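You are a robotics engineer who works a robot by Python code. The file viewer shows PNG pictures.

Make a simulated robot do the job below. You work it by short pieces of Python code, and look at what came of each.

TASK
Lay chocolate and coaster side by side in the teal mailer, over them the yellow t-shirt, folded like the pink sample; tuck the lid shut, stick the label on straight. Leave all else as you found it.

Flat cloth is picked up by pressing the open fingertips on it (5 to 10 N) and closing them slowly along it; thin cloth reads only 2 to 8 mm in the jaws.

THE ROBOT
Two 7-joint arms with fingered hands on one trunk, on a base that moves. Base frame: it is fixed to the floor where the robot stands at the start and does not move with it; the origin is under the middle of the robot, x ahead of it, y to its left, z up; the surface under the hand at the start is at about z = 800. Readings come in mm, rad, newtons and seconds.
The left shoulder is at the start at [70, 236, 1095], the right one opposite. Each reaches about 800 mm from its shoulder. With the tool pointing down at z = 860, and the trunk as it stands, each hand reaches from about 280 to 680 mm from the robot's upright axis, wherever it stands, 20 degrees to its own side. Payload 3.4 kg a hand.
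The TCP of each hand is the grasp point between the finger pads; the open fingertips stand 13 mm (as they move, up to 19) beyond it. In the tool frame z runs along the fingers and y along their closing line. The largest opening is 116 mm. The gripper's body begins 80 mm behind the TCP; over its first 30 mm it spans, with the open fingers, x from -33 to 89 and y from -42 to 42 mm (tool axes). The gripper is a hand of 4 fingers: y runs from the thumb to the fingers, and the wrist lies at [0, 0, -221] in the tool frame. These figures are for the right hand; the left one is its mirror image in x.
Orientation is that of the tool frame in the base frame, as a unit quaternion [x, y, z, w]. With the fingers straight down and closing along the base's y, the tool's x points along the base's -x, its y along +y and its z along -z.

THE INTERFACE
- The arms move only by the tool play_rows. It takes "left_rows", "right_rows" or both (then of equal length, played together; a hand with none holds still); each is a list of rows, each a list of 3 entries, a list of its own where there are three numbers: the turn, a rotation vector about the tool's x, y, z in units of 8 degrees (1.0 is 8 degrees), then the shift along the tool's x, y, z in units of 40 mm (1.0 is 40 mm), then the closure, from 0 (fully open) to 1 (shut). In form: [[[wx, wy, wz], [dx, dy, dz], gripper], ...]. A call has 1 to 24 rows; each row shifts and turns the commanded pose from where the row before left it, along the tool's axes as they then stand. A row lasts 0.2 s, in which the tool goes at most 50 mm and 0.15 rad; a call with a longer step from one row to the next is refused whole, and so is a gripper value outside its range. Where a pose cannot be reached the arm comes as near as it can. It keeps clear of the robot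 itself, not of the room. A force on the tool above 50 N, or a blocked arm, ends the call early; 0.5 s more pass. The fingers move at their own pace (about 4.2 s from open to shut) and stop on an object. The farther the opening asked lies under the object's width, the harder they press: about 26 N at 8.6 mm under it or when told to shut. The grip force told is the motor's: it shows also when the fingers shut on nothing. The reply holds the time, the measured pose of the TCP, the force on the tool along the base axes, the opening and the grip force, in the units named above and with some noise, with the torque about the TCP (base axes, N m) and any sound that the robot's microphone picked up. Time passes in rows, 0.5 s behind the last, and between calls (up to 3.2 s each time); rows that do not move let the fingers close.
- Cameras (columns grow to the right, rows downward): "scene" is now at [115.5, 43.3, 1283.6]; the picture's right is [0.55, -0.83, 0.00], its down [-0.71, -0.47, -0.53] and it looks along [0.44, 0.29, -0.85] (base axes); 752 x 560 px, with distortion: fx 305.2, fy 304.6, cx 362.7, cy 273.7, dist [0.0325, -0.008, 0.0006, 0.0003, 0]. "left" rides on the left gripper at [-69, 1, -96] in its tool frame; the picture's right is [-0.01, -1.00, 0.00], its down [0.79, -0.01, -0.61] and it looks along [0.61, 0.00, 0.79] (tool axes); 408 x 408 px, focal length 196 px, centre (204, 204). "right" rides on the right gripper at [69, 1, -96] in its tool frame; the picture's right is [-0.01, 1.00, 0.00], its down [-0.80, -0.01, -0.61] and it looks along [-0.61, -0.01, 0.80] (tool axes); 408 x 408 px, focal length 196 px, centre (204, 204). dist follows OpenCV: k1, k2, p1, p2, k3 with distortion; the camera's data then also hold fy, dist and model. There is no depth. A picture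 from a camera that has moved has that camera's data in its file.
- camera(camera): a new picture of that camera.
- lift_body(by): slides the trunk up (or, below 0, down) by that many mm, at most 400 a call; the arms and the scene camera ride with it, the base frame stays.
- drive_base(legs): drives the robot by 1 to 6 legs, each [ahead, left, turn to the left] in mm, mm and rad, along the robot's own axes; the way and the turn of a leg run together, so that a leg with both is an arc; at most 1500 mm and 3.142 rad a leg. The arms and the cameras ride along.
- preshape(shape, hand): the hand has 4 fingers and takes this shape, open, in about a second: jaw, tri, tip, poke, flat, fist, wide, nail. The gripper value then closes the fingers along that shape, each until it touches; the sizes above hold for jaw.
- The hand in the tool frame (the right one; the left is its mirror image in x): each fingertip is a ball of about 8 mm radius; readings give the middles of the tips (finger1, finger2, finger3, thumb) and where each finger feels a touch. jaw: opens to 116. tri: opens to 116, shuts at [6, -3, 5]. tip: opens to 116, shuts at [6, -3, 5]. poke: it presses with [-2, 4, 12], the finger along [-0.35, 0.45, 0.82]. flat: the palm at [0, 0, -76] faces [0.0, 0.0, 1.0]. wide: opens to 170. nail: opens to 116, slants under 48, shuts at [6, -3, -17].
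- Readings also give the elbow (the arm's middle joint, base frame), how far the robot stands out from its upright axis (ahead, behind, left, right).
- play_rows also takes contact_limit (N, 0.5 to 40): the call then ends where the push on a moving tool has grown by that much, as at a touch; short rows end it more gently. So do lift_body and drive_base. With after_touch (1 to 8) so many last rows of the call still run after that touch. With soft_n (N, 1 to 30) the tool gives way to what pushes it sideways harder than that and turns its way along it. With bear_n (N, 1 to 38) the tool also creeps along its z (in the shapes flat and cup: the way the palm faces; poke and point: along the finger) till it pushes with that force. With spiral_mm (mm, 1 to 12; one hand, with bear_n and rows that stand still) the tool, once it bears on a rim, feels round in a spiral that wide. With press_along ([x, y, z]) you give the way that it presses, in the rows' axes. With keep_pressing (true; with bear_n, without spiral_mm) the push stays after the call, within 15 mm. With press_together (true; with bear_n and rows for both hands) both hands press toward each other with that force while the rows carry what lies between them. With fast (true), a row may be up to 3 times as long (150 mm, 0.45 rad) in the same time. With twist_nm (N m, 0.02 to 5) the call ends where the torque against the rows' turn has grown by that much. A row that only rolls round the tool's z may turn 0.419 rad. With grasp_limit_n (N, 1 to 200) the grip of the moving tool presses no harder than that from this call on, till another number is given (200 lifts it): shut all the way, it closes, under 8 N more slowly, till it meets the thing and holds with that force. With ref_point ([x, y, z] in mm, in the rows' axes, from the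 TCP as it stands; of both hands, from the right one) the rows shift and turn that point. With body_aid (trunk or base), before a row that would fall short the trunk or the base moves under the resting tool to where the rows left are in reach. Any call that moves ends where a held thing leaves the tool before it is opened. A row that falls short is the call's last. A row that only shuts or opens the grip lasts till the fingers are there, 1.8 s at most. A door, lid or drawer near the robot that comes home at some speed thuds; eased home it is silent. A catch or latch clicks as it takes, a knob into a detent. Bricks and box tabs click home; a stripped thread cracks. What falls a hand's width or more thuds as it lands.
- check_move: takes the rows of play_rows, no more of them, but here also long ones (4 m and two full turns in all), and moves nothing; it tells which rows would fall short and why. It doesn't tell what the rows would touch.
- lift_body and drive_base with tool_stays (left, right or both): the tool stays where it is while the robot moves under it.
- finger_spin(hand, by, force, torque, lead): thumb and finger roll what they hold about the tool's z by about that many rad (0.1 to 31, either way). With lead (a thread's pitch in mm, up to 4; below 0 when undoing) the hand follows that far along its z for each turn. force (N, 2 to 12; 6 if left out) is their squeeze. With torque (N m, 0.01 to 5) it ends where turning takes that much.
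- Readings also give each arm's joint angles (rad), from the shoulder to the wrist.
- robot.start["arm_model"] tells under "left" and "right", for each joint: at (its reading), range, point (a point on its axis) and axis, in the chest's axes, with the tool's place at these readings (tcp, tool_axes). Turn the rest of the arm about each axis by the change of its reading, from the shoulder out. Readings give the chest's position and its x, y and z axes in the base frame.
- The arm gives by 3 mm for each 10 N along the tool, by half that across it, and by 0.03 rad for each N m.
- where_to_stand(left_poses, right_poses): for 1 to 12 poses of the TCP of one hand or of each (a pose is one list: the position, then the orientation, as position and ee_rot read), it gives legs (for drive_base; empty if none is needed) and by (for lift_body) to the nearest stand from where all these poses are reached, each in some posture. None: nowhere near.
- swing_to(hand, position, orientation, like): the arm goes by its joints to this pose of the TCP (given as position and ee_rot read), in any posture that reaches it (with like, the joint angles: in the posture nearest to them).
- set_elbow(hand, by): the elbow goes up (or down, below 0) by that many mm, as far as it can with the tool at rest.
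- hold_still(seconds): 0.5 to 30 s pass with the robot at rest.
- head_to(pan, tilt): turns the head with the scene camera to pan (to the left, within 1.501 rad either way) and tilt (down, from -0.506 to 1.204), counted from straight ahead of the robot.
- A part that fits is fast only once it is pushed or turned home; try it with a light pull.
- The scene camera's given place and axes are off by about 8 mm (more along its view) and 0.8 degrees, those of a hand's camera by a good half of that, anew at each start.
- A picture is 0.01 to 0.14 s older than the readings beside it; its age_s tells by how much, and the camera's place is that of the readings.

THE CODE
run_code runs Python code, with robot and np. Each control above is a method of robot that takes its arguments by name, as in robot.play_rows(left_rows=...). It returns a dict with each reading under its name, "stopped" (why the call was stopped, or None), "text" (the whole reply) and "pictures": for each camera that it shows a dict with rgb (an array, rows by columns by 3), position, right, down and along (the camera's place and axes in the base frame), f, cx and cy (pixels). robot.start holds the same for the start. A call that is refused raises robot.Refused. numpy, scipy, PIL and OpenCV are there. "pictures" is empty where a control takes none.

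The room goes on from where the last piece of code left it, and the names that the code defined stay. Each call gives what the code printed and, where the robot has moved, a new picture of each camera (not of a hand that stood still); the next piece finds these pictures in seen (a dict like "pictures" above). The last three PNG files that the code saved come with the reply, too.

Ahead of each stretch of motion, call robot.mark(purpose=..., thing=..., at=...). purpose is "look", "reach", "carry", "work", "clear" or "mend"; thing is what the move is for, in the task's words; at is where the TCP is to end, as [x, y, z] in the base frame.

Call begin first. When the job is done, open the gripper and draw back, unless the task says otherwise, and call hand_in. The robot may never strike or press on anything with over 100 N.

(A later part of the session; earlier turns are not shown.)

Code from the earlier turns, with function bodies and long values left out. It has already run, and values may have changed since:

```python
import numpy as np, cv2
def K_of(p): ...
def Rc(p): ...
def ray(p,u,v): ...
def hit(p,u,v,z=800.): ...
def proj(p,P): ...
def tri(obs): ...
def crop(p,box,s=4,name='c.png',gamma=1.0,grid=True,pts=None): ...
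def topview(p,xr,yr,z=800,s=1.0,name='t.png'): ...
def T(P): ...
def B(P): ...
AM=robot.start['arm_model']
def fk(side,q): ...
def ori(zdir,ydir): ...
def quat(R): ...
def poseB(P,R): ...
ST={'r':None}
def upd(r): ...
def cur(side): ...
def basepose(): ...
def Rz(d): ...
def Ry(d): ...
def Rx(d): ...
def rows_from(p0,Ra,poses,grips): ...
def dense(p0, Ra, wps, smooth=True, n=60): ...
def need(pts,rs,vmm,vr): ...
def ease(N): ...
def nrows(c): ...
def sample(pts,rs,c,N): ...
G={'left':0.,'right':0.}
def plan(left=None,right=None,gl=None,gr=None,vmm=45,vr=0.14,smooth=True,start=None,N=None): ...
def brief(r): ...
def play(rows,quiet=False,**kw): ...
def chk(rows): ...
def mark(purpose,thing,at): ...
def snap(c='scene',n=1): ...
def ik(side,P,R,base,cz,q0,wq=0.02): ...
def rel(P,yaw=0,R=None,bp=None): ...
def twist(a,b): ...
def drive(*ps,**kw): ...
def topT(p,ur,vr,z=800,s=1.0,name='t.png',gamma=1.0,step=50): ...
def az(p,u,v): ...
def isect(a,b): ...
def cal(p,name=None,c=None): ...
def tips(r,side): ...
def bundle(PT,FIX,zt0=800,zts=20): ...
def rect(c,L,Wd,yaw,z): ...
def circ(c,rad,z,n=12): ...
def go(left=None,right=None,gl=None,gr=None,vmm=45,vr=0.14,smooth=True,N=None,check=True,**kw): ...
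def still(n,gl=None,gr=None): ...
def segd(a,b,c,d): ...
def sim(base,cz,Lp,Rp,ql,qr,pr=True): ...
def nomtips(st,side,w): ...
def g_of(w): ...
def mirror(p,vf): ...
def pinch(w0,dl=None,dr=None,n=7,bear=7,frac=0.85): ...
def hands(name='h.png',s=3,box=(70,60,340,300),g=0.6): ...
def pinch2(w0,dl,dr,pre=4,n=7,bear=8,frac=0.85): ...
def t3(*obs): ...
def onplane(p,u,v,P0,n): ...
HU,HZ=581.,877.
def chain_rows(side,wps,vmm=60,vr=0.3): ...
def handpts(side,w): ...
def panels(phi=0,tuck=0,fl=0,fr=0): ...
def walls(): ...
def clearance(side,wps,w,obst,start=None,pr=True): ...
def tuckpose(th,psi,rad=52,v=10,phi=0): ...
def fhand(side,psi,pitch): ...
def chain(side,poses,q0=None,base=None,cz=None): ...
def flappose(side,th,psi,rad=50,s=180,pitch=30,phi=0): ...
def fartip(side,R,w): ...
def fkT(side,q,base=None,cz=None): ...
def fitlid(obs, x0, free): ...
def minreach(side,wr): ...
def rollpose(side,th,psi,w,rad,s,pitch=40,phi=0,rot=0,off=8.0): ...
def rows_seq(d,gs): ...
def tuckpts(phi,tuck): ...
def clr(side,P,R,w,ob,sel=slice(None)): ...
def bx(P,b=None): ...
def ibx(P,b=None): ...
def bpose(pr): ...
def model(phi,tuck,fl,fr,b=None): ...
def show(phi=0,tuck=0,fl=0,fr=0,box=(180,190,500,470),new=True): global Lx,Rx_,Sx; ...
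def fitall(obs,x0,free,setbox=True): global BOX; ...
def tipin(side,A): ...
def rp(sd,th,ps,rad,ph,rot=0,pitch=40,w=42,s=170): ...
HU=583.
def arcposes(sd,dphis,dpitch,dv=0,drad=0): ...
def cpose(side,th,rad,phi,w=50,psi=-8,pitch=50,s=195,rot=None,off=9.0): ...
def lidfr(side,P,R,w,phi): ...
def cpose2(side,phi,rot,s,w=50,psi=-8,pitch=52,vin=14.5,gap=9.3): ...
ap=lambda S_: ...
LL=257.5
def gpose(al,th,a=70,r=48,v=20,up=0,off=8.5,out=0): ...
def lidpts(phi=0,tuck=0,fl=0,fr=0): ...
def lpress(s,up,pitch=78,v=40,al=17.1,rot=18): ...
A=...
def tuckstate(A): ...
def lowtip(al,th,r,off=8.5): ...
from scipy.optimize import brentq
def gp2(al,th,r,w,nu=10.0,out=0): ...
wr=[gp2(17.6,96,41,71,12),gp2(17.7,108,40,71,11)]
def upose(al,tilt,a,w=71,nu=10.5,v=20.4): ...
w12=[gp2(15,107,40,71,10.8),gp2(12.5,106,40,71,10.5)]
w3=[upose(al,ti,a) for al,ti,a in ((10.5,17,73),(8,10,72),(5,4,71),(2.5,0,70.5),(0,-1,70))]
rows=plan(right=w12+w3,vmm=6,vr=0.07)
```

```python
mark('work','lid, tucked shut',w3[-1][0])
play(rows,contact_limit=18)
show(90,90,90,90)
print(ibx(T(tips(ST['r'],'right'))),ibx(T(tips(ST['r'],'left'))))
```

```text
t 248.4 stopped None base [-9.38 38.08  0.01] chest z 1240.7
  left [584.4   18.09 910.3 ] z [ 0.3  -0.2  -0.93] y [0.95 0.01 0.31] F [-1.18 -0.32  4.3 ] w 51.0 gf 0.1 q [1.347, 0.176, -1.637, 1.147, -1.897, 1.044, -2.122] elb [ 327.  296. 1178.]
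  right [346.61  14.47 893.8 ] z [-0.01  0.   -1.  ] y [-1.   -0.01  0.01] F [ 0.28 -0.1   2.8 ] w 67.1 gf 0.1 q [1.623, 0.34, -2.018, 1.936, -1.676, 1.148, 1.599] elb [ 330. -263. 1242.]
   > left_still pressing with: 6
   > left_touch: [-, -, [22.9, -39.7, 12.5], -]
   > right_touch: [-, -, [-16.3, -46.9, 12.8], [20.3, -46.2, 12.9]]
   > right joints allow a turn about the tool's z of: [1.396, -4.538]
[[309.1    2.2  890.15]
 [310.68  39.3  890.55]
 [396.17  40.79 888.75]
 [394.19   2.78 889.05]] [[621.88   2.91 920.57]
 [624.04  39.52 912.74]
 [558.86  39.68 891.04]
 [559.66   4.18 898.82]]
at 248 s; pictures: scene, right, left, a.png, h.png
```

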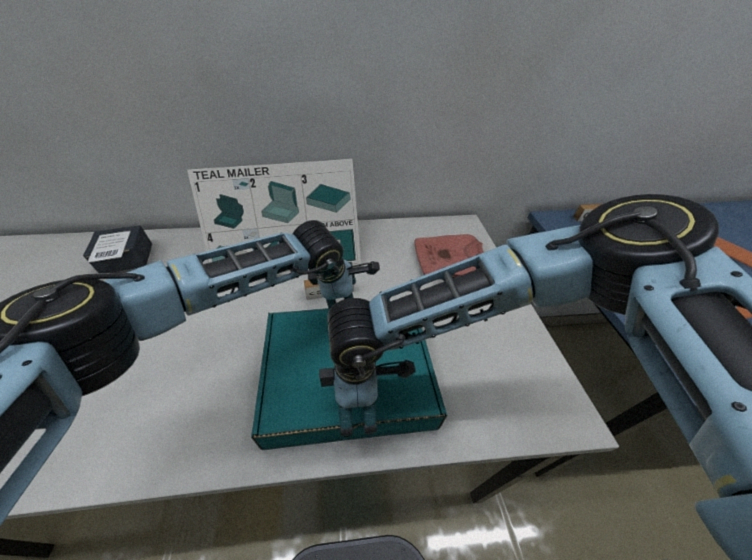

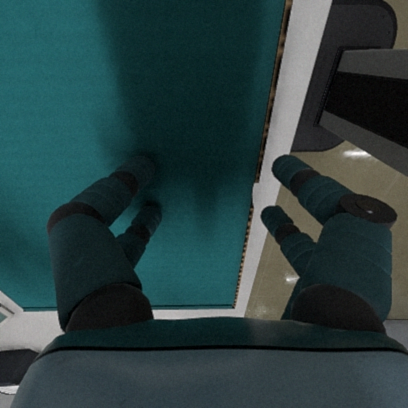

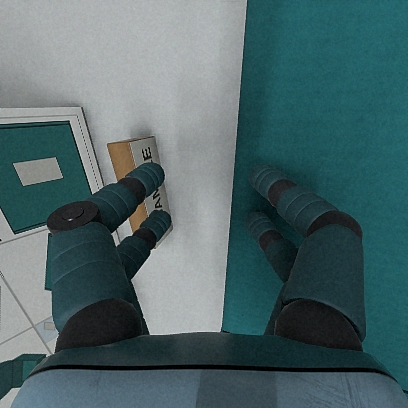

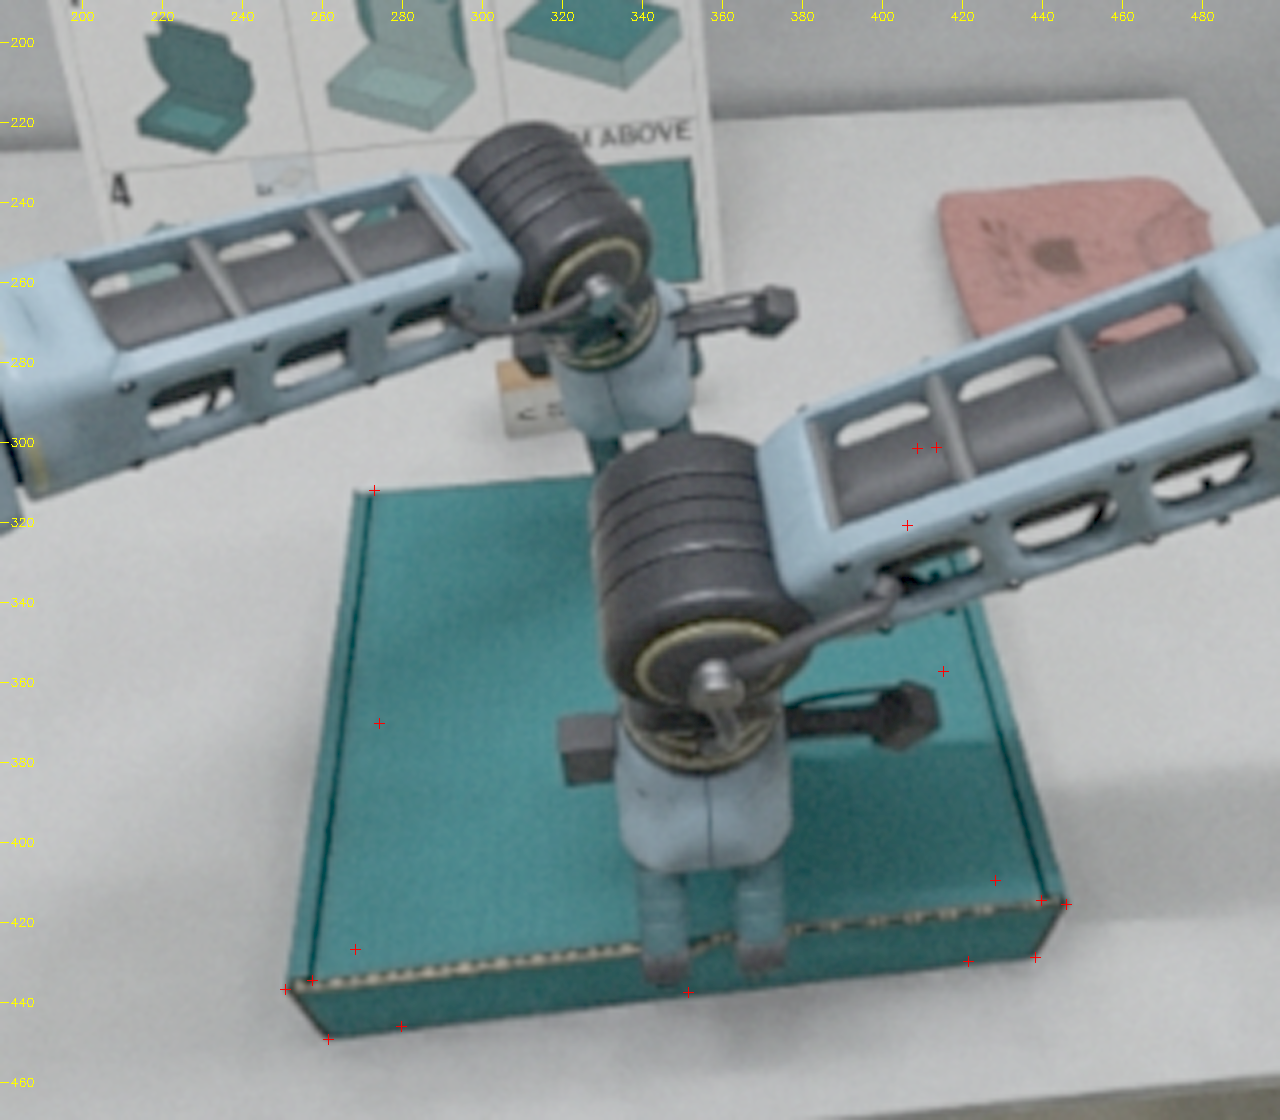

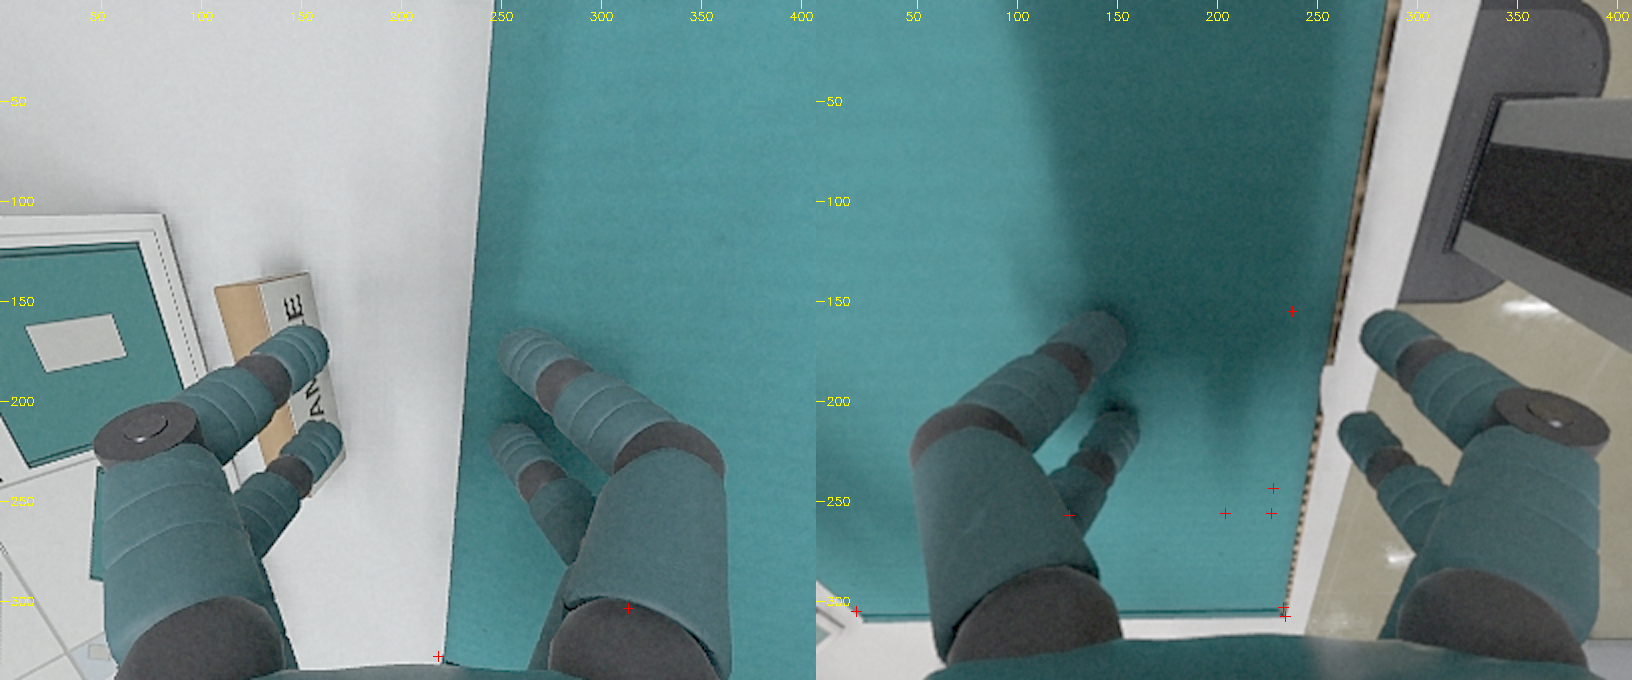

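```python
mark('work','lid, tucked shut',cur('right')[0]-[0,0,3])
play(still(7,gr=G['right']),bear_n=15)
print(ibx(T(tips(ST['r'],'right'))),ibx(T(tips(ST['r'],'left'))))
show(90,90,90,90)
```

```text
t 250.4 stopped None base [-9.38 38.08  0.01] chest z 1240.8
  left [582.67  18.3  908.6 ] z [ 0.3  -0.2  -0.93] y [0.95 0.01 0.31] F [-2.32  0.95  5.  ] w 50.0 gf 0.1 q [1.342, 0.169, -1.639, 1.133, -1.894, 1.042, -2.129] elb [ 327.  294. 1177.]
  right [346.17  14.73 890.3 ] z [ 0.01  0.   -1.  ] y [-1.   -0.01 -0.01] F [-3.34 -0.7  14.7 ] w 70.3 gf 0.2 q [1.618, 0.333, -2.028, 1.936, -1.702, 1.141, 1.618] elb [ 330. -261. 1241.]
   > left_mean force: [-2.61, -0.1, 4.79]
   > left_still pressing with: 6
   > left_touch: [-, -, [23.1, -36.1, 13.3], -]
   > right_mean force: [-1.65, -1.19, 10.54]
   > right_touch: [-, -, [-18.8, -47.6, 12.9], [18.8, -46.7, 13.2]]
   > right joints allow a turn about the tool's z of: [1.396, -4.538]
[[308.69   2.58 885.89]
 [308.97  40.08 885.64]
 [395.67  40.62 885.91]
 [394.9    2.32 885.35]] [[620.22   3.21 918.8 ]
 [622.27  39.84 911.01]
 [560.52  39.63 890.03]
 [557.61   2.77 897.91]]
at 250 s; pictures: scene, right, a.png, h.png
```

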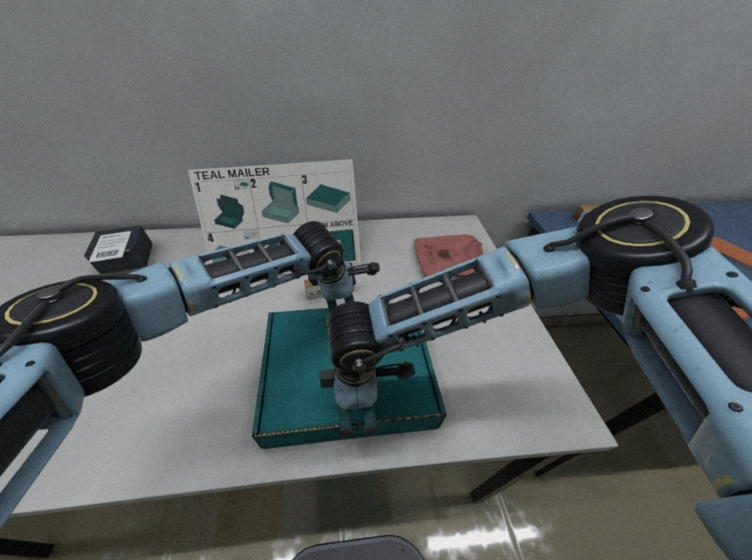

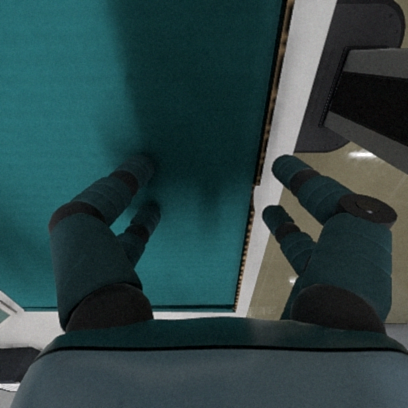

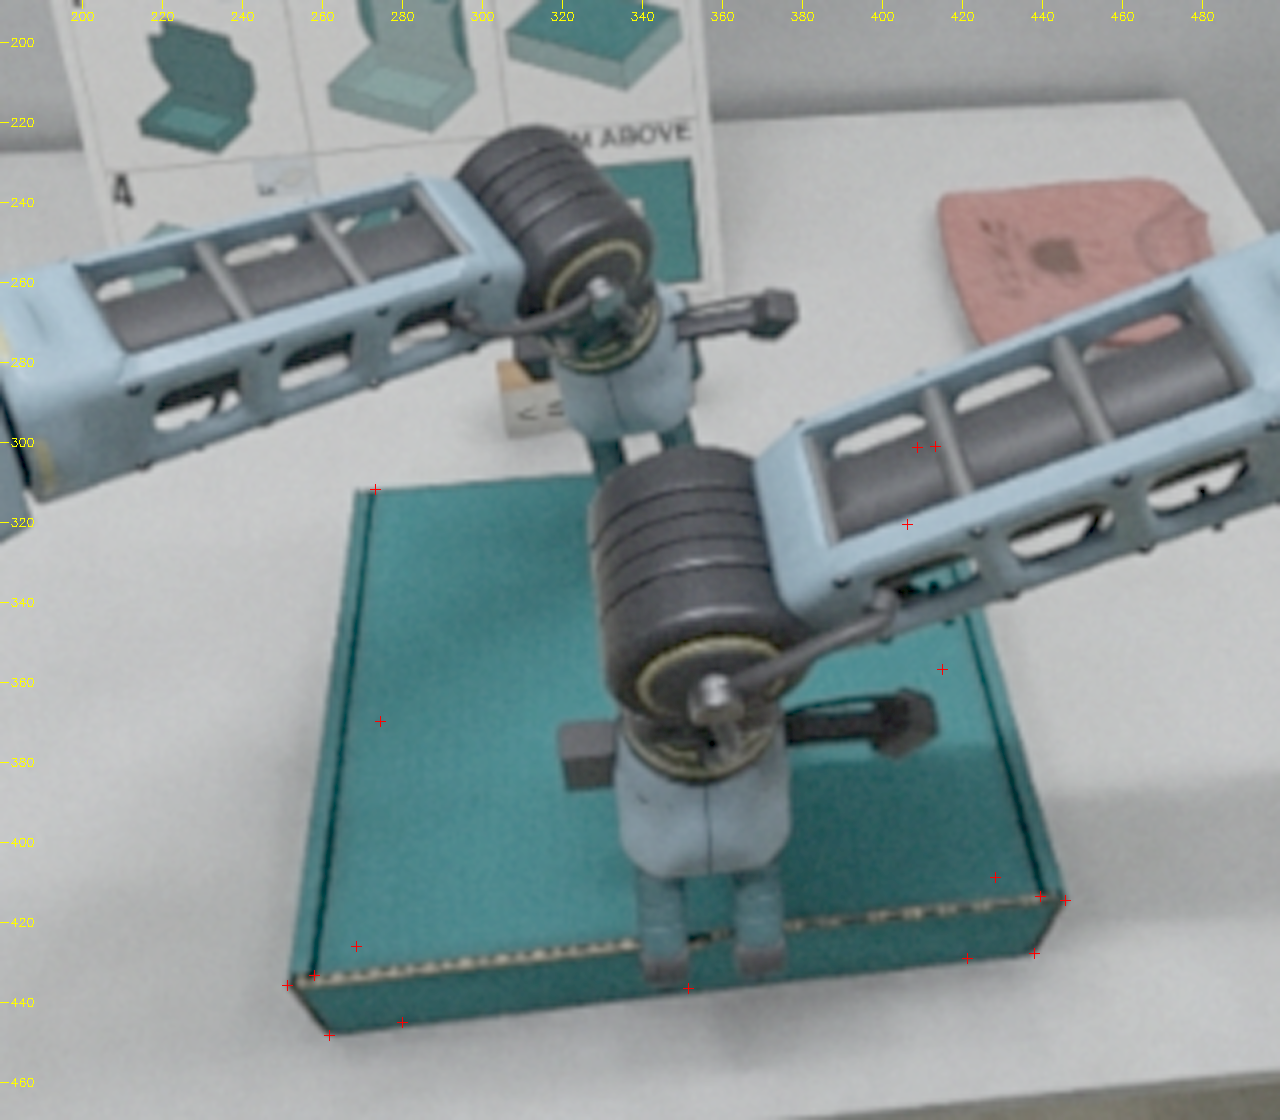

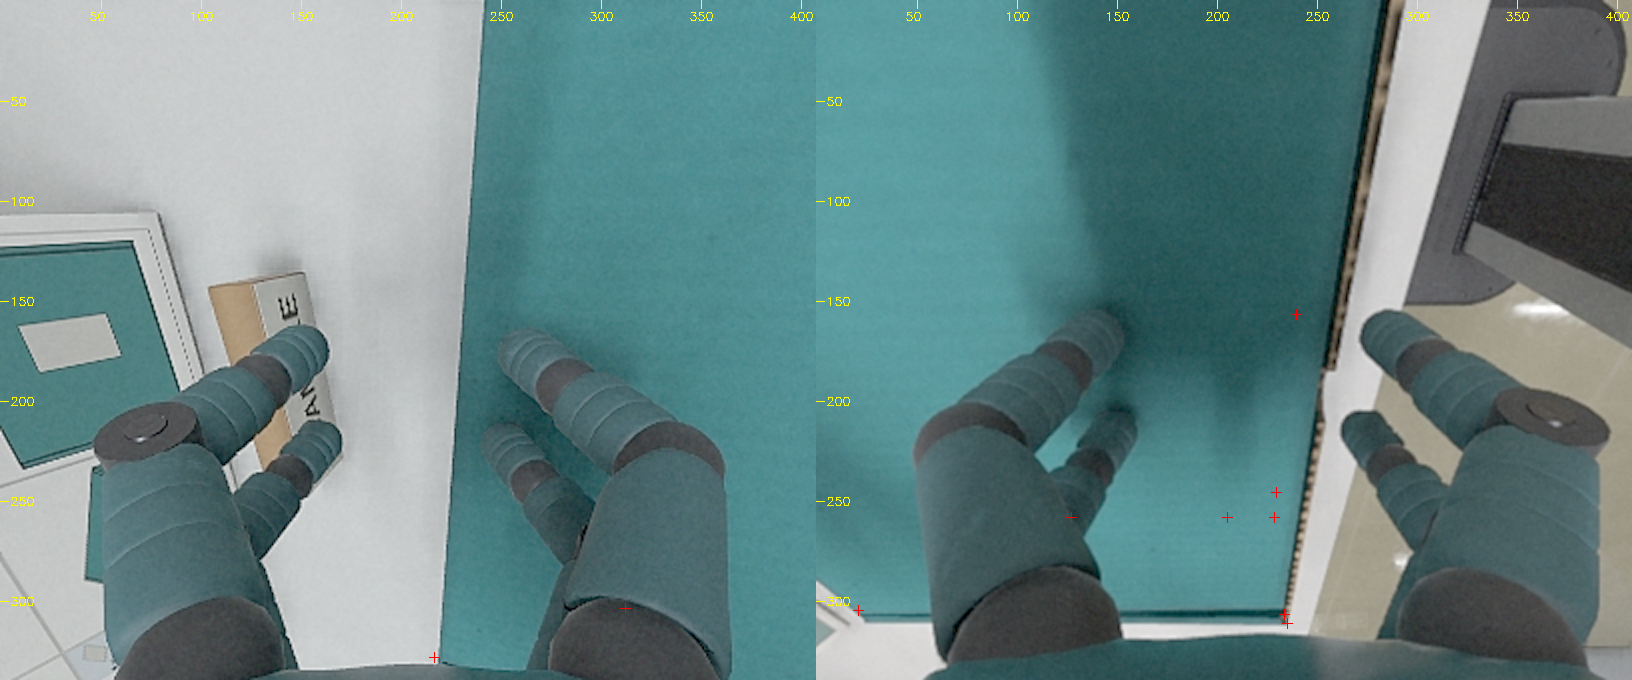

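```python
pl,Rl=cur('left'); pr,Rr=cur('right')
mark('clear','teal mailer',pr+[0,0,30])
go(left=[(pl+[0,8,35],Rl)],right=[(pr+[0,0,30],Rr)],vmm=12)
show(90,90,90,90)
```

```text
3 rows: every row is in reach
left fingertips at the last pose, as now bent (base frame): [[577.0, 218.0, 952.0], [566.0, 254.0, 944.0], [507.0, 232.0, 923.0], [518.0, 197.0, 930.0]]
right fingertips at the last pose, as now bent (base frame): [[288.0, 100.0, 912.0], [275.0, 136.0, 911.0], [356.0, 166.0, 910.0], [369.0, 130.0, 910.0]]
t 252.4 stopped None base [-9.38 38.08  0.01] chest z 1240.7
  left [584.86  27.29 941.7 ] z [ 0.3  -0.2  -0.93] y [0.95 0.01 0.31] F [-0.7  1.   0.3] w 49.9 gf 0.0 q [1.4, 0.23, -1.613, 1.227, -1.871, 1.098, -2.114] elb [ 329.  311. 1193.]
  right [347.58  15.39 915.  ] z [-0.01  0.   -1.  ] y [-1.   -0.01  0.01] F [-0.1  -0.28  0.1 ] w 71.2 gf 0.0 q [1.658, 0.358, -1.979, 1.962, -1.63, 1.185, 1.59] elb [ 329. -267. 1252.]
   > left joints allow a turn about the tool's z of: [0.873, -5.585]
   > right joints allow a turn about the tool's z of: [1.396, -4.538]
at 252 s; pictures: scene, right, left, a.png, h.png
```

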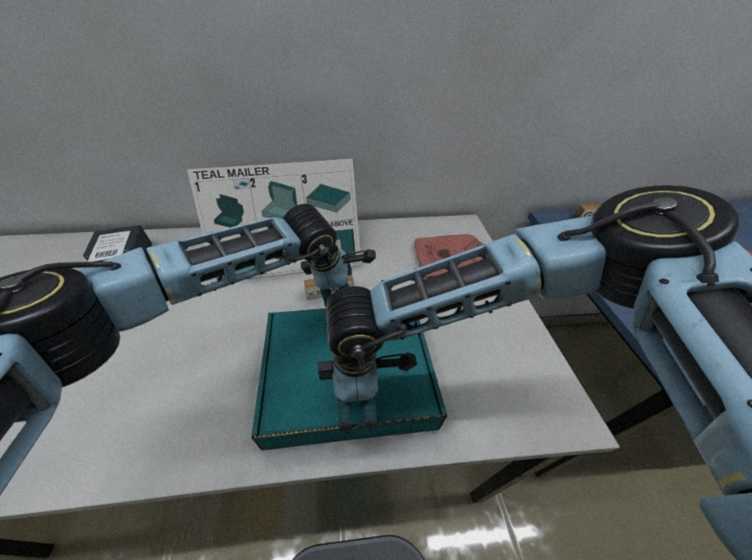

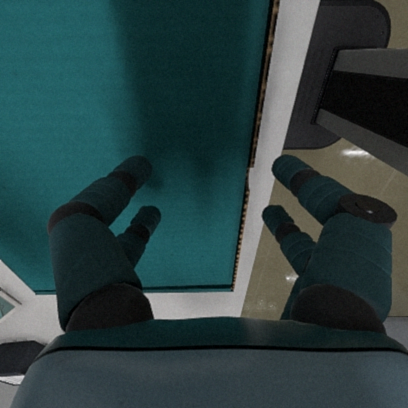

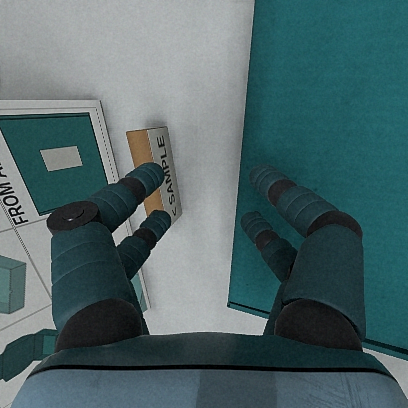

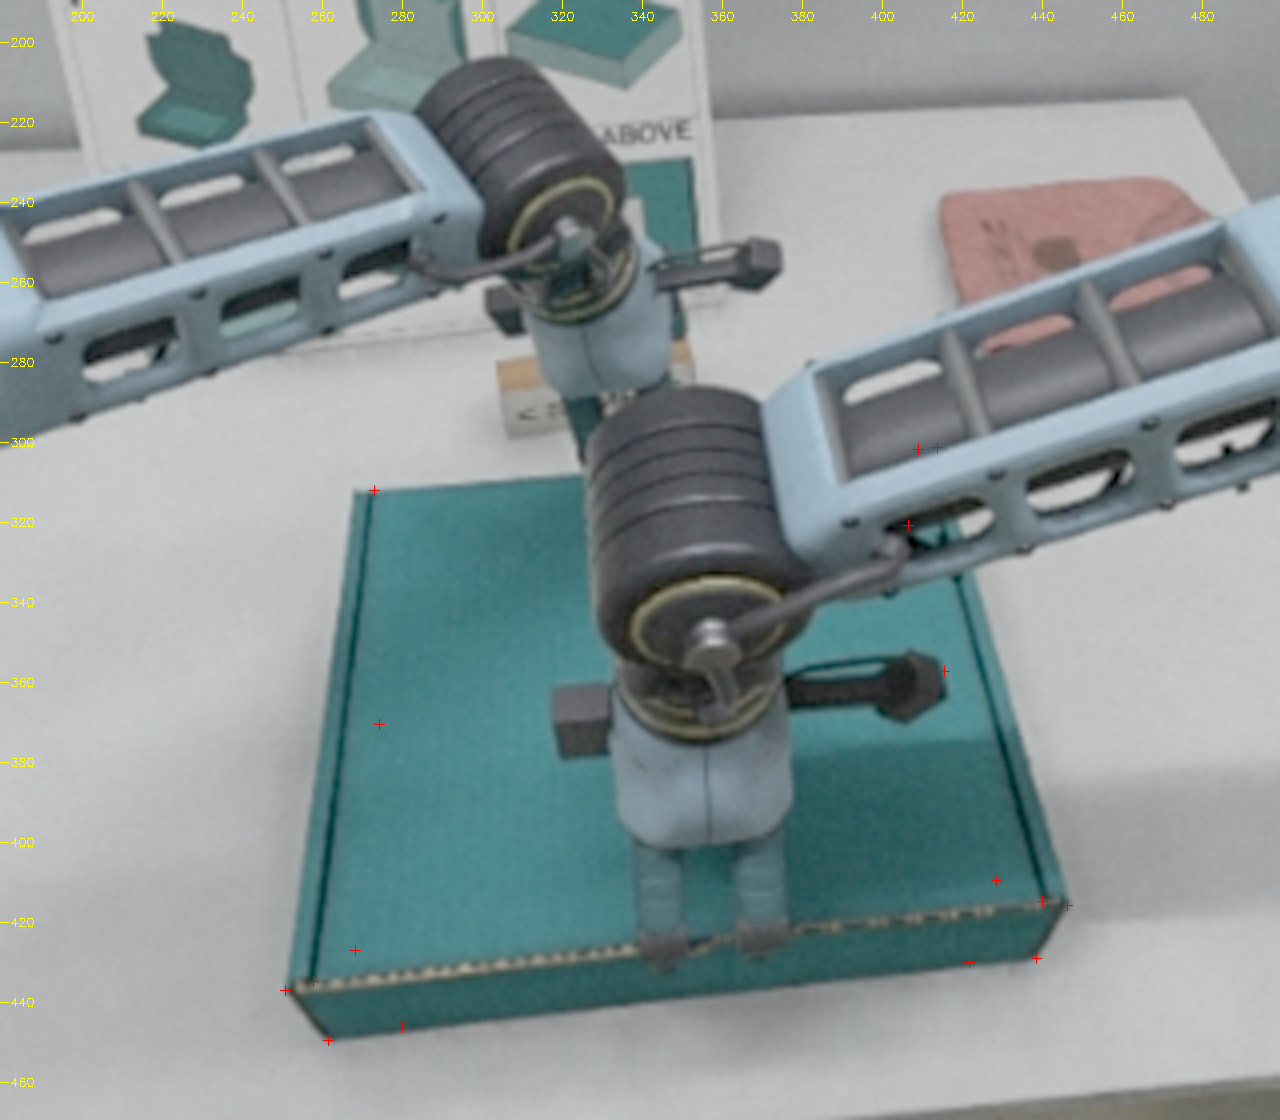

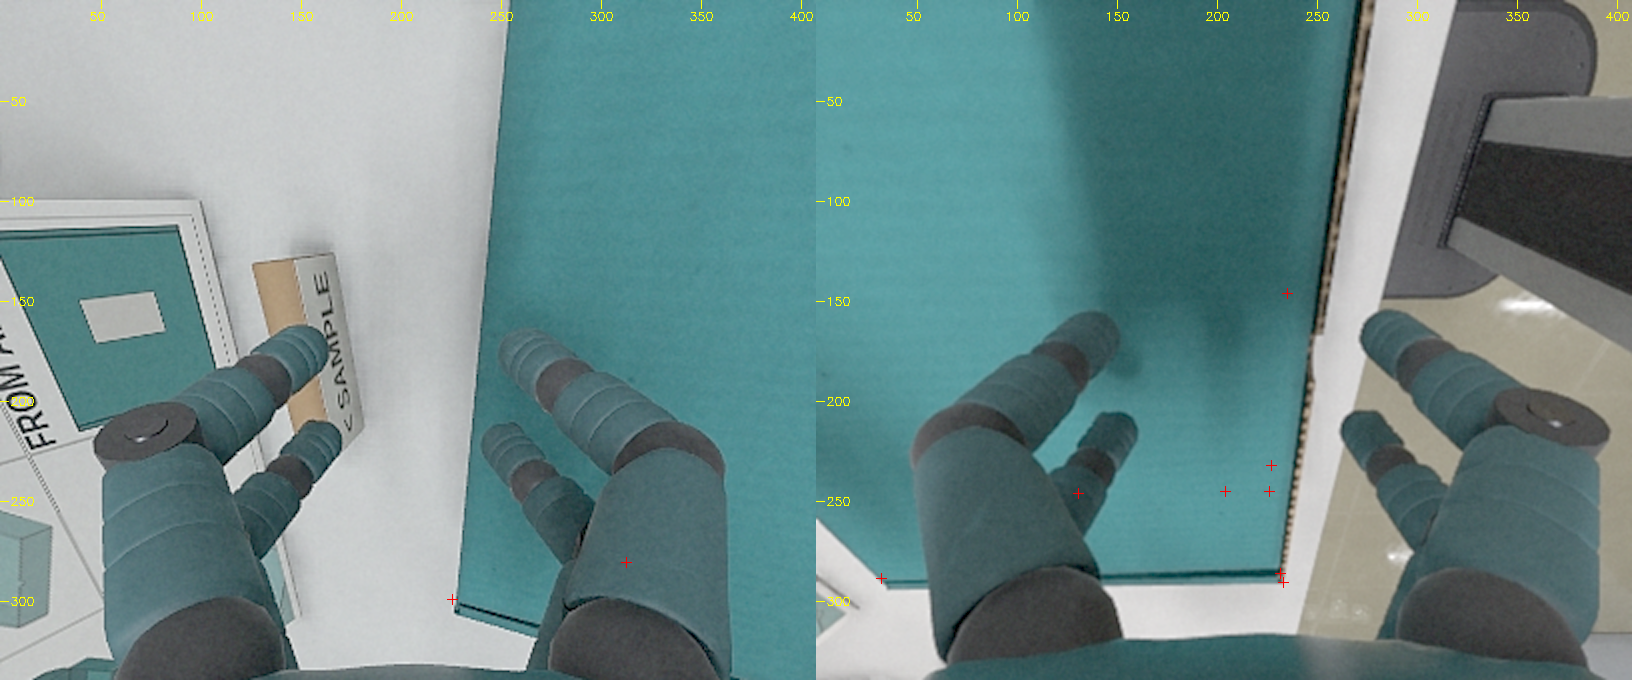

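```python
def lR(yaw,p):
    y_,p_=np.radians(yaw),np.radians(p); z=np.array([np.cos(p_)*np.cos(y_),np.cos(p_)*np.sin(y_),-np.sin(p_)]); x=np.array([-np.sin(y_),np.cos(y_),0]); return np.stack([x,np.cross(z,x),z],1)
LF=np.array([792.5,643,874.]); LY=11.3; dL=np.array([np.cos(np.radians(LY)),np.sin(np.radians(LY)),0])
Rk=lR(LY,28); Pk=LF+12*dL-5*Rk[:,2]
CB=bx([453,31,880]); print(CB)
Rq=lR(0.6,43); Pq=CB+[-45.5,0,19]-5*Rq[:,2]
Rv=np.stack([[0,-1,0.],[-1,0,0],[0,0,-1.]],1)
for base in ((40,230,0),(60,220,0),(30,250,0),(50,200,0.15),(70,160,0.2)):
    print('base',base)
    chain('left',[(Pk-70*dL+[0,0,10],Rk),(Pk,Rk),(Pk-110*dL+[0,0,70],Rk),((Pk+Pq)/2+[-40,0,90],lR(5,36)),(Pq+[0,0,70],Rq),(Pq,Rq),(Pq+[-70,0,20],Rq)],q0=[1.4,0.8,-1.6,1.3,-1.6,0.8,-2.3],base=np.array(base,float))
    chain('right',[(np.array([470,-110,980.]),Rv),(np.array([470,26,893.]),Rv),(np.array([420,26,893.]),Rv)],base=np.array(base,float))
```

```text
[446.93  25.41 880.  ]
base (40, 230, 0)
left [731. 631. 886.] [ 0.43  0.41 -0.11  1.13 -2.84  0.48 -2.98] 2.9 2.8 elb [ 238.  570. 1024.]
left [800. 644. 876.] [ 1.02  0.33 -0.89  0.2  -2.3   0.08 -2.98] 2.6 0.1 elb [ 344.  532. 1118.]
left [692. 623. 946.] [ 0.3   0.68 -0.25  1.53 -2.84  0.7  -2.62] 3.4 3.2 elb [ 199.  632. 1043.]
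left [559. 335. 979.] [ 1.4   0.65 -1.85  2.11 -2.84  1.45 -1.35] 0.0 0.0 elb [ 336.  609. 1194.]
left [398.  25. 972.] [ 1.06 -0.38 -1.68  1.52 -2.84  1.82 -1.37] 8.4 2.6 elb [ 318.  336. 1120.]
left [398.  25. 902.] [ 1.01 -0.38 -1.83  1.4  -2.84  1.67 -1.26] 9.7 3.1 elb [ 310.  337. 1106.]
left [328.  25. 922.] [ 0.98 -0.38 -1.84  1.61 -2.84  1.83 -1.2 ] 18.0 5.8 elb [ 305.  337. 1099.]
right [ 470. -110.  980.] [ 1.82  1.28 -1.97  1.92 -1.56  1.39  0.63] 0.0 0.0 elb [ 211. -262. 1255.]
right [470.  26. 893.] [ 1.58  0.87 -1.99  1.89 -1.69  1.18  1.04] 0.0 0.0 elb [ 303. -201. 1232.]
right [420.  26. 893.] [ 1.59  0.97 -2.02  2.1  -1.79  1.19  1.16] 0.0 0.0 elb [ 283. -219. 1232.]
base (60, 220, 0)
left [731. 631. 886.] [ 0.34  0.42 -0.06  1.23 -2.84  0.51 -2.98] 2.3 2.3 elb [ 237.  566. 1015.]
left [800. 644. 876.] [ 0.76  0.38 -0.3   0.61 -2.79  0.26 -2.98] 0.0 0.0 elb [ 324.  548. 1074.]
left [692. 623. 946.] [ 0.18  0.51  0.    1.61 -2.84  0.73 -2.87] 2.8 2.6 elb [ 198.  589. 1012.]
left [559. 335. 979.] [ 1.47  0.68 -1.94  2.19 -2.84  1.47 -1.27] 0.0 0.0 elb [ 354.  607. 1208.]
left [398.  25. 972.] [ 1.05 -0.38 -1.7   1.58 -2.84  1.89 -1.33] 6.5 2.0 elb [ 336.  326. 1117.]
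left [398.  25. 902.] [ 1.   -0.38 -1.86  1.46 -2.84  1.74 -1.22] 7.4 2.4 elb [ 328.  327. 1103.]
left [328.  25. 922.] [ 0.96 -0.38 -1.87  1.66 -2.84  1.89 -1.16] 17.5 5.6 elb [ 323.  327. 1095.]
right [ 470. -110.  980.] [ 1.82  1.32 -1.97  2.02 -1.59  1.4   0.68] 0.0 0.0 elb [ 220. -277. 1252.]
right [470.  26. 893.] [ 1.57  0.89 -1.98  1.97 -1.74  1.2   1.11] 0.0 0.0 elb [ 321. -213. 1230.]
right [420.  26. 893.] [ 1.57  0.98 -2.02  2.17 -1.83  1.21  1.24] 0.0 0.0 elb [ 301. -230. 1229.]
base (30, 250, 0)
left [731. 631. 886.] [ 0.47  0.38 -0.14  1.09 -2.84  0.47 -2.98] 4.3 4.2 elb [ 238.  583. 1027.]
left [800. 644. 876.] [ 1.    0.25 -0.44  0.2  -2.76  0.11 -2.97] 6.7 0.1 elb [ 337.  541. 1119.]
left [692. 623. 946.] [ 0.59  0.9  -0.75  1.51 -2.84  0.69 -2.21] 4.6 4.3 elb [ 217.  687. 1100.]
left [559. 335. 979.] [ 1.35  0.58 -1.78  2.03 -2.84  1.46 -1.39] 0.0 0.0 elb [ 334.  612. 1182.]
left [398.  25. 972.] [ 1.07 -0.38 -1.66  1.48 -2.84  1.75 -1.39] 16.2 5.1 elb [ 309.  356. 1122.]
left [398.  25. 902.] [ 1.02 -0.38 -1.81  1.37 -2.84  1.6  -1.3 ] 17.5 5.6 elb [ 301.  357. 1108.]
left [328.  25. 922.] [ 0.98 -0.38 -1.82  1.57 -2.84  1.76 -1.23] 24.7 7.9 elb [ 297.  357. 1101.]
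right [ 470. -110.  980.] [ 1.81  1.28 -1.97  1.85 -1.55  1.39  0.55] 0.0 0.0 elb [ 201. -242. 1254.]
right [470.  26. 893.] [ 1.59  0.91 -1.99  1.85 -1.68  1.18  0.96] 0.0 0.0 elb [ 287. -187. 1232.]
right [420.  26. 893.] [ 1.6   1.02 -2.03  2.06 -1.77  1.19  1.08] 0.0 0.0 elb [ 263. -207. 1233.]
base (50, 200, 0.15)
left [731. 631. 886.] [ 0.62  0.32 -0.3   0.9  -2.84  0.4  -2.98] 0.7 0.6 elb [ 244.  546. 1045.]
left [800. 644. 876.] [ 1.08  0.23 -1.18  0.2  -2.09  0.07 -2.98] 30.3 0.8 elb [ 319.  515. 1123.]
left [692. 623. 946.] [ 0.55  0.64 -0.54  1.37 -2.84  0.62 -2.57] 1.3 1.3 elb [ 197.  613. 1060.]
left [559. 335. 979.] [ 1.4   0.57 -1.84  2.05 -2.84  1.35 -1.42] 0.0 0.0 elb [ 300.  601. 1193.]
left [398.  25. 972.] [ 1.05 -0.38 -1.72  1.62 -2.84  1.78 -1.4 ] 11.9 3.8 elb [ 308.  347. 1118.]
left [398.  25. 902.] [ 1.02 -0.38 -1.88  1.51 -2.84  1.63 -1.3 ] 13.0 4.3 elb [ 301.  347. 1106.]
left [328.  25. 922.] [ 0.98 -0.38 -1.89  1.71 -2.84  1.8  -1.23] 19.9 6.6 elb [ 296.  346. 1099.]
right [ 470. -110.  980.] [ 1.76  1.55 -1.89  2.13 -1.64  1.46  0.73] 0.0 0.0 elb [ 227. -290. 1237.]
right [470.  26. 893.] [ 1.52  1.07 -1.93  2.07 -1.8   1.23  1.19] 0.0 0.0 elb [ 338. -227. 1222.]
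right [420.  26. 893.] [ 1.5   1.15 -1.97  2.26 -1.89  1.24  1.31] 0.0 0.0 elb [ 320. -242. 1221.]
base (70, 160, 0.2)
left [731. 631. 886.] [ 0.89  0.58 -1.1   0.85 -2.84  0.25 -2.25] 0.0 0.0 elb [ 256.  569. 1099.]
left [800. 644. 876.] [ 1.14  0.27 -1.73  0.24 -1.58  0.02 -2.98] 34.5 2.1 elb [ 321.  496. 1125.]
left [692. 623. 946.] [ 0.79  0.83 -0.99  1.34 -2.83  0.49 -2.23] 0.0 0.0 elb [ 203.  617. 1111.]
left [559. 335. 979.] [ 1.53  0.64 -1.98  2.13 -2.84  1.26 -1.36] 0.0 0.0 elb [ 291.  589. 1220.]
left [398.  25. 972.] [ 1.05 -0.38 -1.77  1.72 -2.84  1.88 -1.36] 1.1 0.4 elb [ 319.  319. 1116.]
left [398.  25. 902.] [ 1.03 -0.38 -1.95  1.6  -2.84  1.72 -1.24] 2.7 0.9 elb [ 314.  320. 1107.]
left [328.  25. 922.] [ 0.99 -0.38 -1.96  1.81 -2.84  1.89 -1.17] 10.9 3.7 elb [ 308.  319. 1098.]
right [ 470. -110.  980.] [ 1.73  1.61 -1.88  2.28 -1.67  1.47  0.88] 0.0 0.0 elb [ 256. -325. 1235.]
right [470.  26. 893.] [ 1.48  1.05 -1.91  2.15 -1.85  1.25  1.36] 0.0 0.0 elb [ 383. -248. 1216.]
right [420.  26. 893.] [ 1.46  1.1  -1.94  2.33 -1.95  1.27  1.5 ] 0.0 0.0 elb [ 372. -258. 1213.]
at 252 s; pictures: none, as the robot has not moved
```

```python
rgL=np.array(AM['left']['range'])
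def margin(q): return np.minimum(q-rgL[:,0],rgL[:,1]-q).min()
def trial(base,flip,q0,cz=1241,pr=False):
    Fm=Rz(180) if flip else np.eye(3); q=np.array(q0,float); worst=0; mm=9; Q=[]
    for P,R in [(Pk-70*dL+[0,0,10],Rk),(Pk,Rk),(Pk-110*dL+[0,0,70],Rk),((Pk+Pq)/2+[-40,0,90],lR(5,36)),(Pq+[0,0,70],Rq),(Pq,Rq),(Pq+[-60,0,15],Rq)]:
        q,e,a,pts=ik('left',P,R@Fm,np.array(base,float),cz,q); worst=max(worst,e+a); mm=min(mm,margin(q)); Q.append(q)
        if pr: print(P.round(),q.round(2),round(e+a,1),pts[3].round())
    return worst,mm,np.abs(np.diff(Q,axis=0)).sum()
for base in ((40,200,-0.3),(80,200,-0.2),(90,170,-0.1),(60,230,-0.3),(100,200,-0.3),(110,150,0)):
    print(base,[np.round(trial(base,f,q0),2).tolist() for f,q0 in ((0,[1.2,0.8,-1.4,1.2,-2.0,0.5,-2.6]),(1,[1.0,0.7,-1.0,1.2,-0.2,-0.4,-2.3]),(0,[1.0,0.7,-1.0,1.2,-0.2,-0.4,0.8]))])
```

```text
(40, 200, -0.3) [[0.87, 0.02, 18.61], [0.0, 0.02, 12.77], [0.0, 0.02, 12.89]]
(80, 200, -0.2) [[3.88, 0.02, 17.55], [0.0, 0.02, 11.63], [0.0, 0.02, 11.69]]
(90, 170, -0.1) [[5.36, 0.02, 18.15], [0.0, 0.02, 12.01], [0.0, 0.02, 12.08]]
(60, 230, -0.3) [[1.56, 0.02, 16.69], [0.0, 0.02, 11.78], [0.0, 0.02, 11.82]]
(100, 200, -0.3) [[126.84, 0.02, 7.34], [21.69, 0.02, 12.8], [21.76, 0.02, 12.81]]
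(110, 150, 0) [[10.6, 0.02, 18.4], [0.0, 0.02, 11.86], [0.0, 0.02, 11.93]]
at 252 s; pictures: none, as the robot has not moved
```

```python
for base,f,q0 in (((60,230,-0.3),1,[1.0,0.7,-1.0,1.2,-0.2,-0.4,-2.3]),((80,200,-0.2),1,[1.0,0.7,-1.0,1.2,-0.2,-0.4,-2.3]),((90,200,0),0,[1.0,0.7,-1.0,1.2,-0.2,-0.4,0.8]),((60,230,-0.3),0,[1.2,0.8,-1.4,1.2,-2.0,0.5,-2.6])):
    print(base,f); trial(base,f,q0,pr=True)
print('lower trunk')
for base,f,q0 in (((40,220,-0.1),0,[1.4,0.8,-1.6,1.2,-2.0,0.5,-2.3]),((60,180,-0.1),0,[1.4,0.8,-1.6,1.2,-2.0,0.5,-2.3])):
    for cz in (1150,1090): print(base,f,cz); trial(base,f,q0,cz=cz,pr=True)
```

```text
(60, 230, -0.3) 1
[731. 631. 886.] [ 0.42  1.38 -1.08  1.53 -0.27 -0.57 -1.12] 0.0 [ 313.  673. 1178.]
[800. 644. 876.] [ 0.64  1.15 -1.14  1.12 -0.17 -0.37 -1.32] 0.0 [ 350.  636. 1140.]
[692. 623. 946.] [ 0.57  1.64 -1.24  1.86 -0.17 -0.67 -1.11] 0.0 [ 287.  693. 1239.]
[559. 335. 979.] [ 0.73  1.09 -1.28  2.43  0.04 -1.64 -1.48] 0.0 [ 363.  622. 1135.]
[398.  25. 972.] [ 1.26 -0.23 -1.76  1.68  0.59 -1.99 -1.01] 0.0 [ 403.  277. 1157.]
[398.  25. 902.] [ 1.16 -0.25 -1.9   1.55  0.51 -1.86 -0.95] 0.0 [ 389.  276. 1129.]
[338.  25. 917.] [ 1.13 -0.36 -1.92  1.59  0.56 -1.99 -0.86] 0.0 [ 367.  253. 1129.]
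(80, 200, -0.2) 1
[731. 631. 886.] [ 0.33  1.28 -0.89  1.49 -0.24 -0.49 -1.31] 0.0 [ 291.  658. 1155.]
[800. 644. 876.] [ 0.63  1.05 -1.04  1.06 -0.1  -0.3  -1.54] 0.0 [ 340.  617. 1124.]
[692. 623. 946.] [ 0.52  1.57 -1.15  1.82 -0.16 -0.61 -1.21] 0.0 [ 270.  680. 1225.]
[559. 335. 979.] [ 0.65  1.08 -1.23  2.46 -0.   -1.59 -1.56] 0.0 [ 336.  620. 1126.]
[398.  25. 972.] [ 0.31 -0.27 -1.33  1.76 -0.64 -1.99 -1.89] 0.0 [ 257.  302. 1000.]
[398.  25. 902.] [ 0.25 -0.2  -1.36  1.63 -0.63 -1.83 -1.75] 0.0 [247. 321. 989.]
[338.  25. 917.] [ 0.18 -0.25 -1.48  1.67 -0.71 -1.95 -1.72] 0.0 [223. 314. 988.]
(90, 200, 0) 0
[731. 631. 886.] [ 0.49  0.95 -0.82  1.37 -0.02 -0.47  1.27] 0.0 [ 258.  644. 1096.]
[800. 644. 876.] [ 0.8   0.72 -1.01  0.86  0.14 -0.27  1.11] 0.0 [ 327.  596. 1098.]
[692. 623. 946.] [ 0.54  1.22 -0.94  1.72  0.05 -0.62  1.42] 0.0 [ 231.  684. 1152.]
[559. 335. 979.] [ 0.58  0.77 -1.14  2.32 -0.06 -1.56  1.32] 0.0 [ 285.  606. 1069.]
[398.  25. 972.] [ 0.51 -0.37 -1.54  1.65 -0.35 -1.99  1.4 ] 0.0 [ 278.  310. 1028.]
[398.  25. 902.] [ 0.45 -0.31 -1.6   1.52 -0.37 -1.83  1.52] 0.0 [ 266.  325. 1014.]
[338.  25. 917.] [ 0.37 -0.35 -1.71  1.59 -0.43 -1.97  1.55] 0.0 [ 245.  315. 1010.]
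(60, 230, -0.3) 0
[731. 631. 886.] [-0.08  0.44  0.42  1.53 -2.84  0.56 -2.98] 1.6 [237. 553. 998.]
[800. 644. 876.] [ 0.22  0.55  0.25  1.12 -2.82  0.43 -2.98] 0.0 [ 311.  554. 1024.]
[692. 623. 946.] [-0.2   0.38  0.54  1.86 -2.84  0.77 -2.98] 0.7 [203. 551. 993.]
[559. 335. 979.] [ 1.75  0.96 -2.31  2.43 -2.84  1.56 -1.  ] 0.0 [ 423.  584. 1254.]
[398.  25. 972.] [ 1.38 -0.25 -1.83  1.68 -2.41  1.92 -0.91] 0.0 [ 406.  269. 1186.]
[398.  25. 902.] [ 1.26 -0.29 -1.98  1.55 -2.49  1.8  -0.86] 0.0 [ 392.  265. 1154.]
[338.  25. 917.] [ 1.19 -0.38 -1.95  1.59 -2.5   1.96 -0.81] 0.0 [ 369.  247. 1143.]
lower trunk
(40, 220, -0.1) 0 1150
[731. 631. 886.] [ 0.39  0.94 -0.41  1.49 -2.84  0.67 -2.33] 0.1 [ 241.  650. 1003.]
[800. 644. 876.] [ 0.72  0.74 -0.54  1.02 -2.73  0.52 -2.59] 0.0 [ 305.  604. 1008.]
[692. 623. 946.] [ 0.24  1.1  -0.26  1.78 -2.76  0.83 -2.27] 0.0 [ 212.  681. 1032.]
[559. 335. 979.] [ 0.96  0.82 -1.12  2.32 -2.84  1.7  -1.78] 0.0 [ 323.  611. 1043.]
[398.  25. 972.] [ 1.41 -0.35 -1.58  1.64 -2.48  1.99 -1.24] 0.0 [ 361.  302. 1111.]
[398.  25. 902.] [ 1.31 -0.35 -1.74  1.59 -2.55  1.88 -1.16] 0.0 [ 355.  303. 1082.]
[338.  25. 917.] [ 1.3  -0.38 -1.72  1.73 -2.53  1.99 -1.07] 10.7 [ 349.  296. 1081.]
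(40, 220, -0.1) 0 1090
[731. 631. 886.] [ 1.28  1.27 -1.53  1.59 -2.71  0.63 -1.86] 0.0 [ 259.  688. 1062.]
[800. 644. 876.] [ 1.33  1.02 -1.57  1.15 -2.54  0.48 -2.05] 0.0 [ 315.  647. 1052.]
[692. 623. 946.] [ 1.4   1.43 -1.51  1.83 -2.58  0.77 -1.97] 0.0 [ 222.  705. 1082.]
[559. 335. 979.] [ 1.56  0.89 -1.49  2.33 -2.47  1.65 -1.58] 0.0 [ 343.  621. 1091.]
[398.  25. 972.] [ 1.63 -0.36 -1.5   1.64 -2.27  1.99 -1.22] 0.0 [ 363.  300. 1107.]
[398.  25. 902.] [ 1.53 -0.36 -1.66  1.63 -2.34  1.9  -1.13] 0.0 [ 363.  300. 1078.]
[338.  25. 917.] [ 1.54 -0.38 -1.62  1.79 -2.28  1.99 -1.02] 13.8 [ 359.  294. 1082.]
(60, 180, -0.1) 0 1150
[731. 631. 886.] [ 0.64  1.26 -0.92  1.51 -2.84  0.51 -1.93] 0.0 [ 253.  650. 1076.]
[800. 644. 876.] [ 0.9   1.   -1.07  1.05 -2.61  0.38 -2.26] 0.0 [ 313.  607. 1057.]
[692. 623. 946.] [ 0.81  1.5  -1.09  1.79 -2.75  0.6  -1.85] 0.0 [ 219.  672. 1130.]
[559. 335. 979.] [ 0.98  1.04 -1.16  2.46 -2.78  1.62 -1.72] 0.0 [ 312.  614. 1071.]
[398.  25. 972.] [ 1.55 -0.26 -1.64  1.85 -2.29  1.99 -1.04] 0.0 [ 396.  283. 1143.]
[398.  25. 902.] [ 1.45 -0.28 -1.82  1.8  -2.39  1.89 -0.96] 0.0 [ 391.  279. 1114.]
[338.  25. 917.] [ 1.48 -0.38 -1.8   1.88 -2.29  1.99 -0.83] 4.3 [ 378.  255. 1122.]
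(60, 180, -0.1) 0 1090
[731. 631. 886.] [ 1.29  1.38 -1.55  1.6  -2.67  0.54 -1.9 ] 0.0 [ 253.  661. 1069.]
[800. 644. 876.] [ 1.34  1.12 -1.61  1.18 -2.47  0.4  -2.1 ] 0.0 [ 314.  625. 1058.]
[692. 623. 946.] [ 1.42  1.55 -1.54  1.84 -2.52  0.67 -2.04] 0.0 [ 211.  674. 1087.]
[559. 335. 979.] [ 1.57  1.09 -1.49  2.47 -2.45  1.6  -1.61] 0.0 [ 325.  619. 1094.]
[398.  25. 972.] [ 1.74 -0.26 -1.53  1.85 -2.11  1.99 -1.06] 0.0 [ 393.  285. 1135.]
[398.  25. 902.] [ 1.64 -0.28 -1.71  1.85 -2.2   1.9  -0.96] 0.0 [ 394.  279. 1106.]
[338.  25. 917.] [ 1.69 -0.38 -1.66  1.92 -2.08  1.99 -0.83] 3.6 [ 378.  255. 1118.]
at 252 s; pictures: none, as the robot has not moved
```

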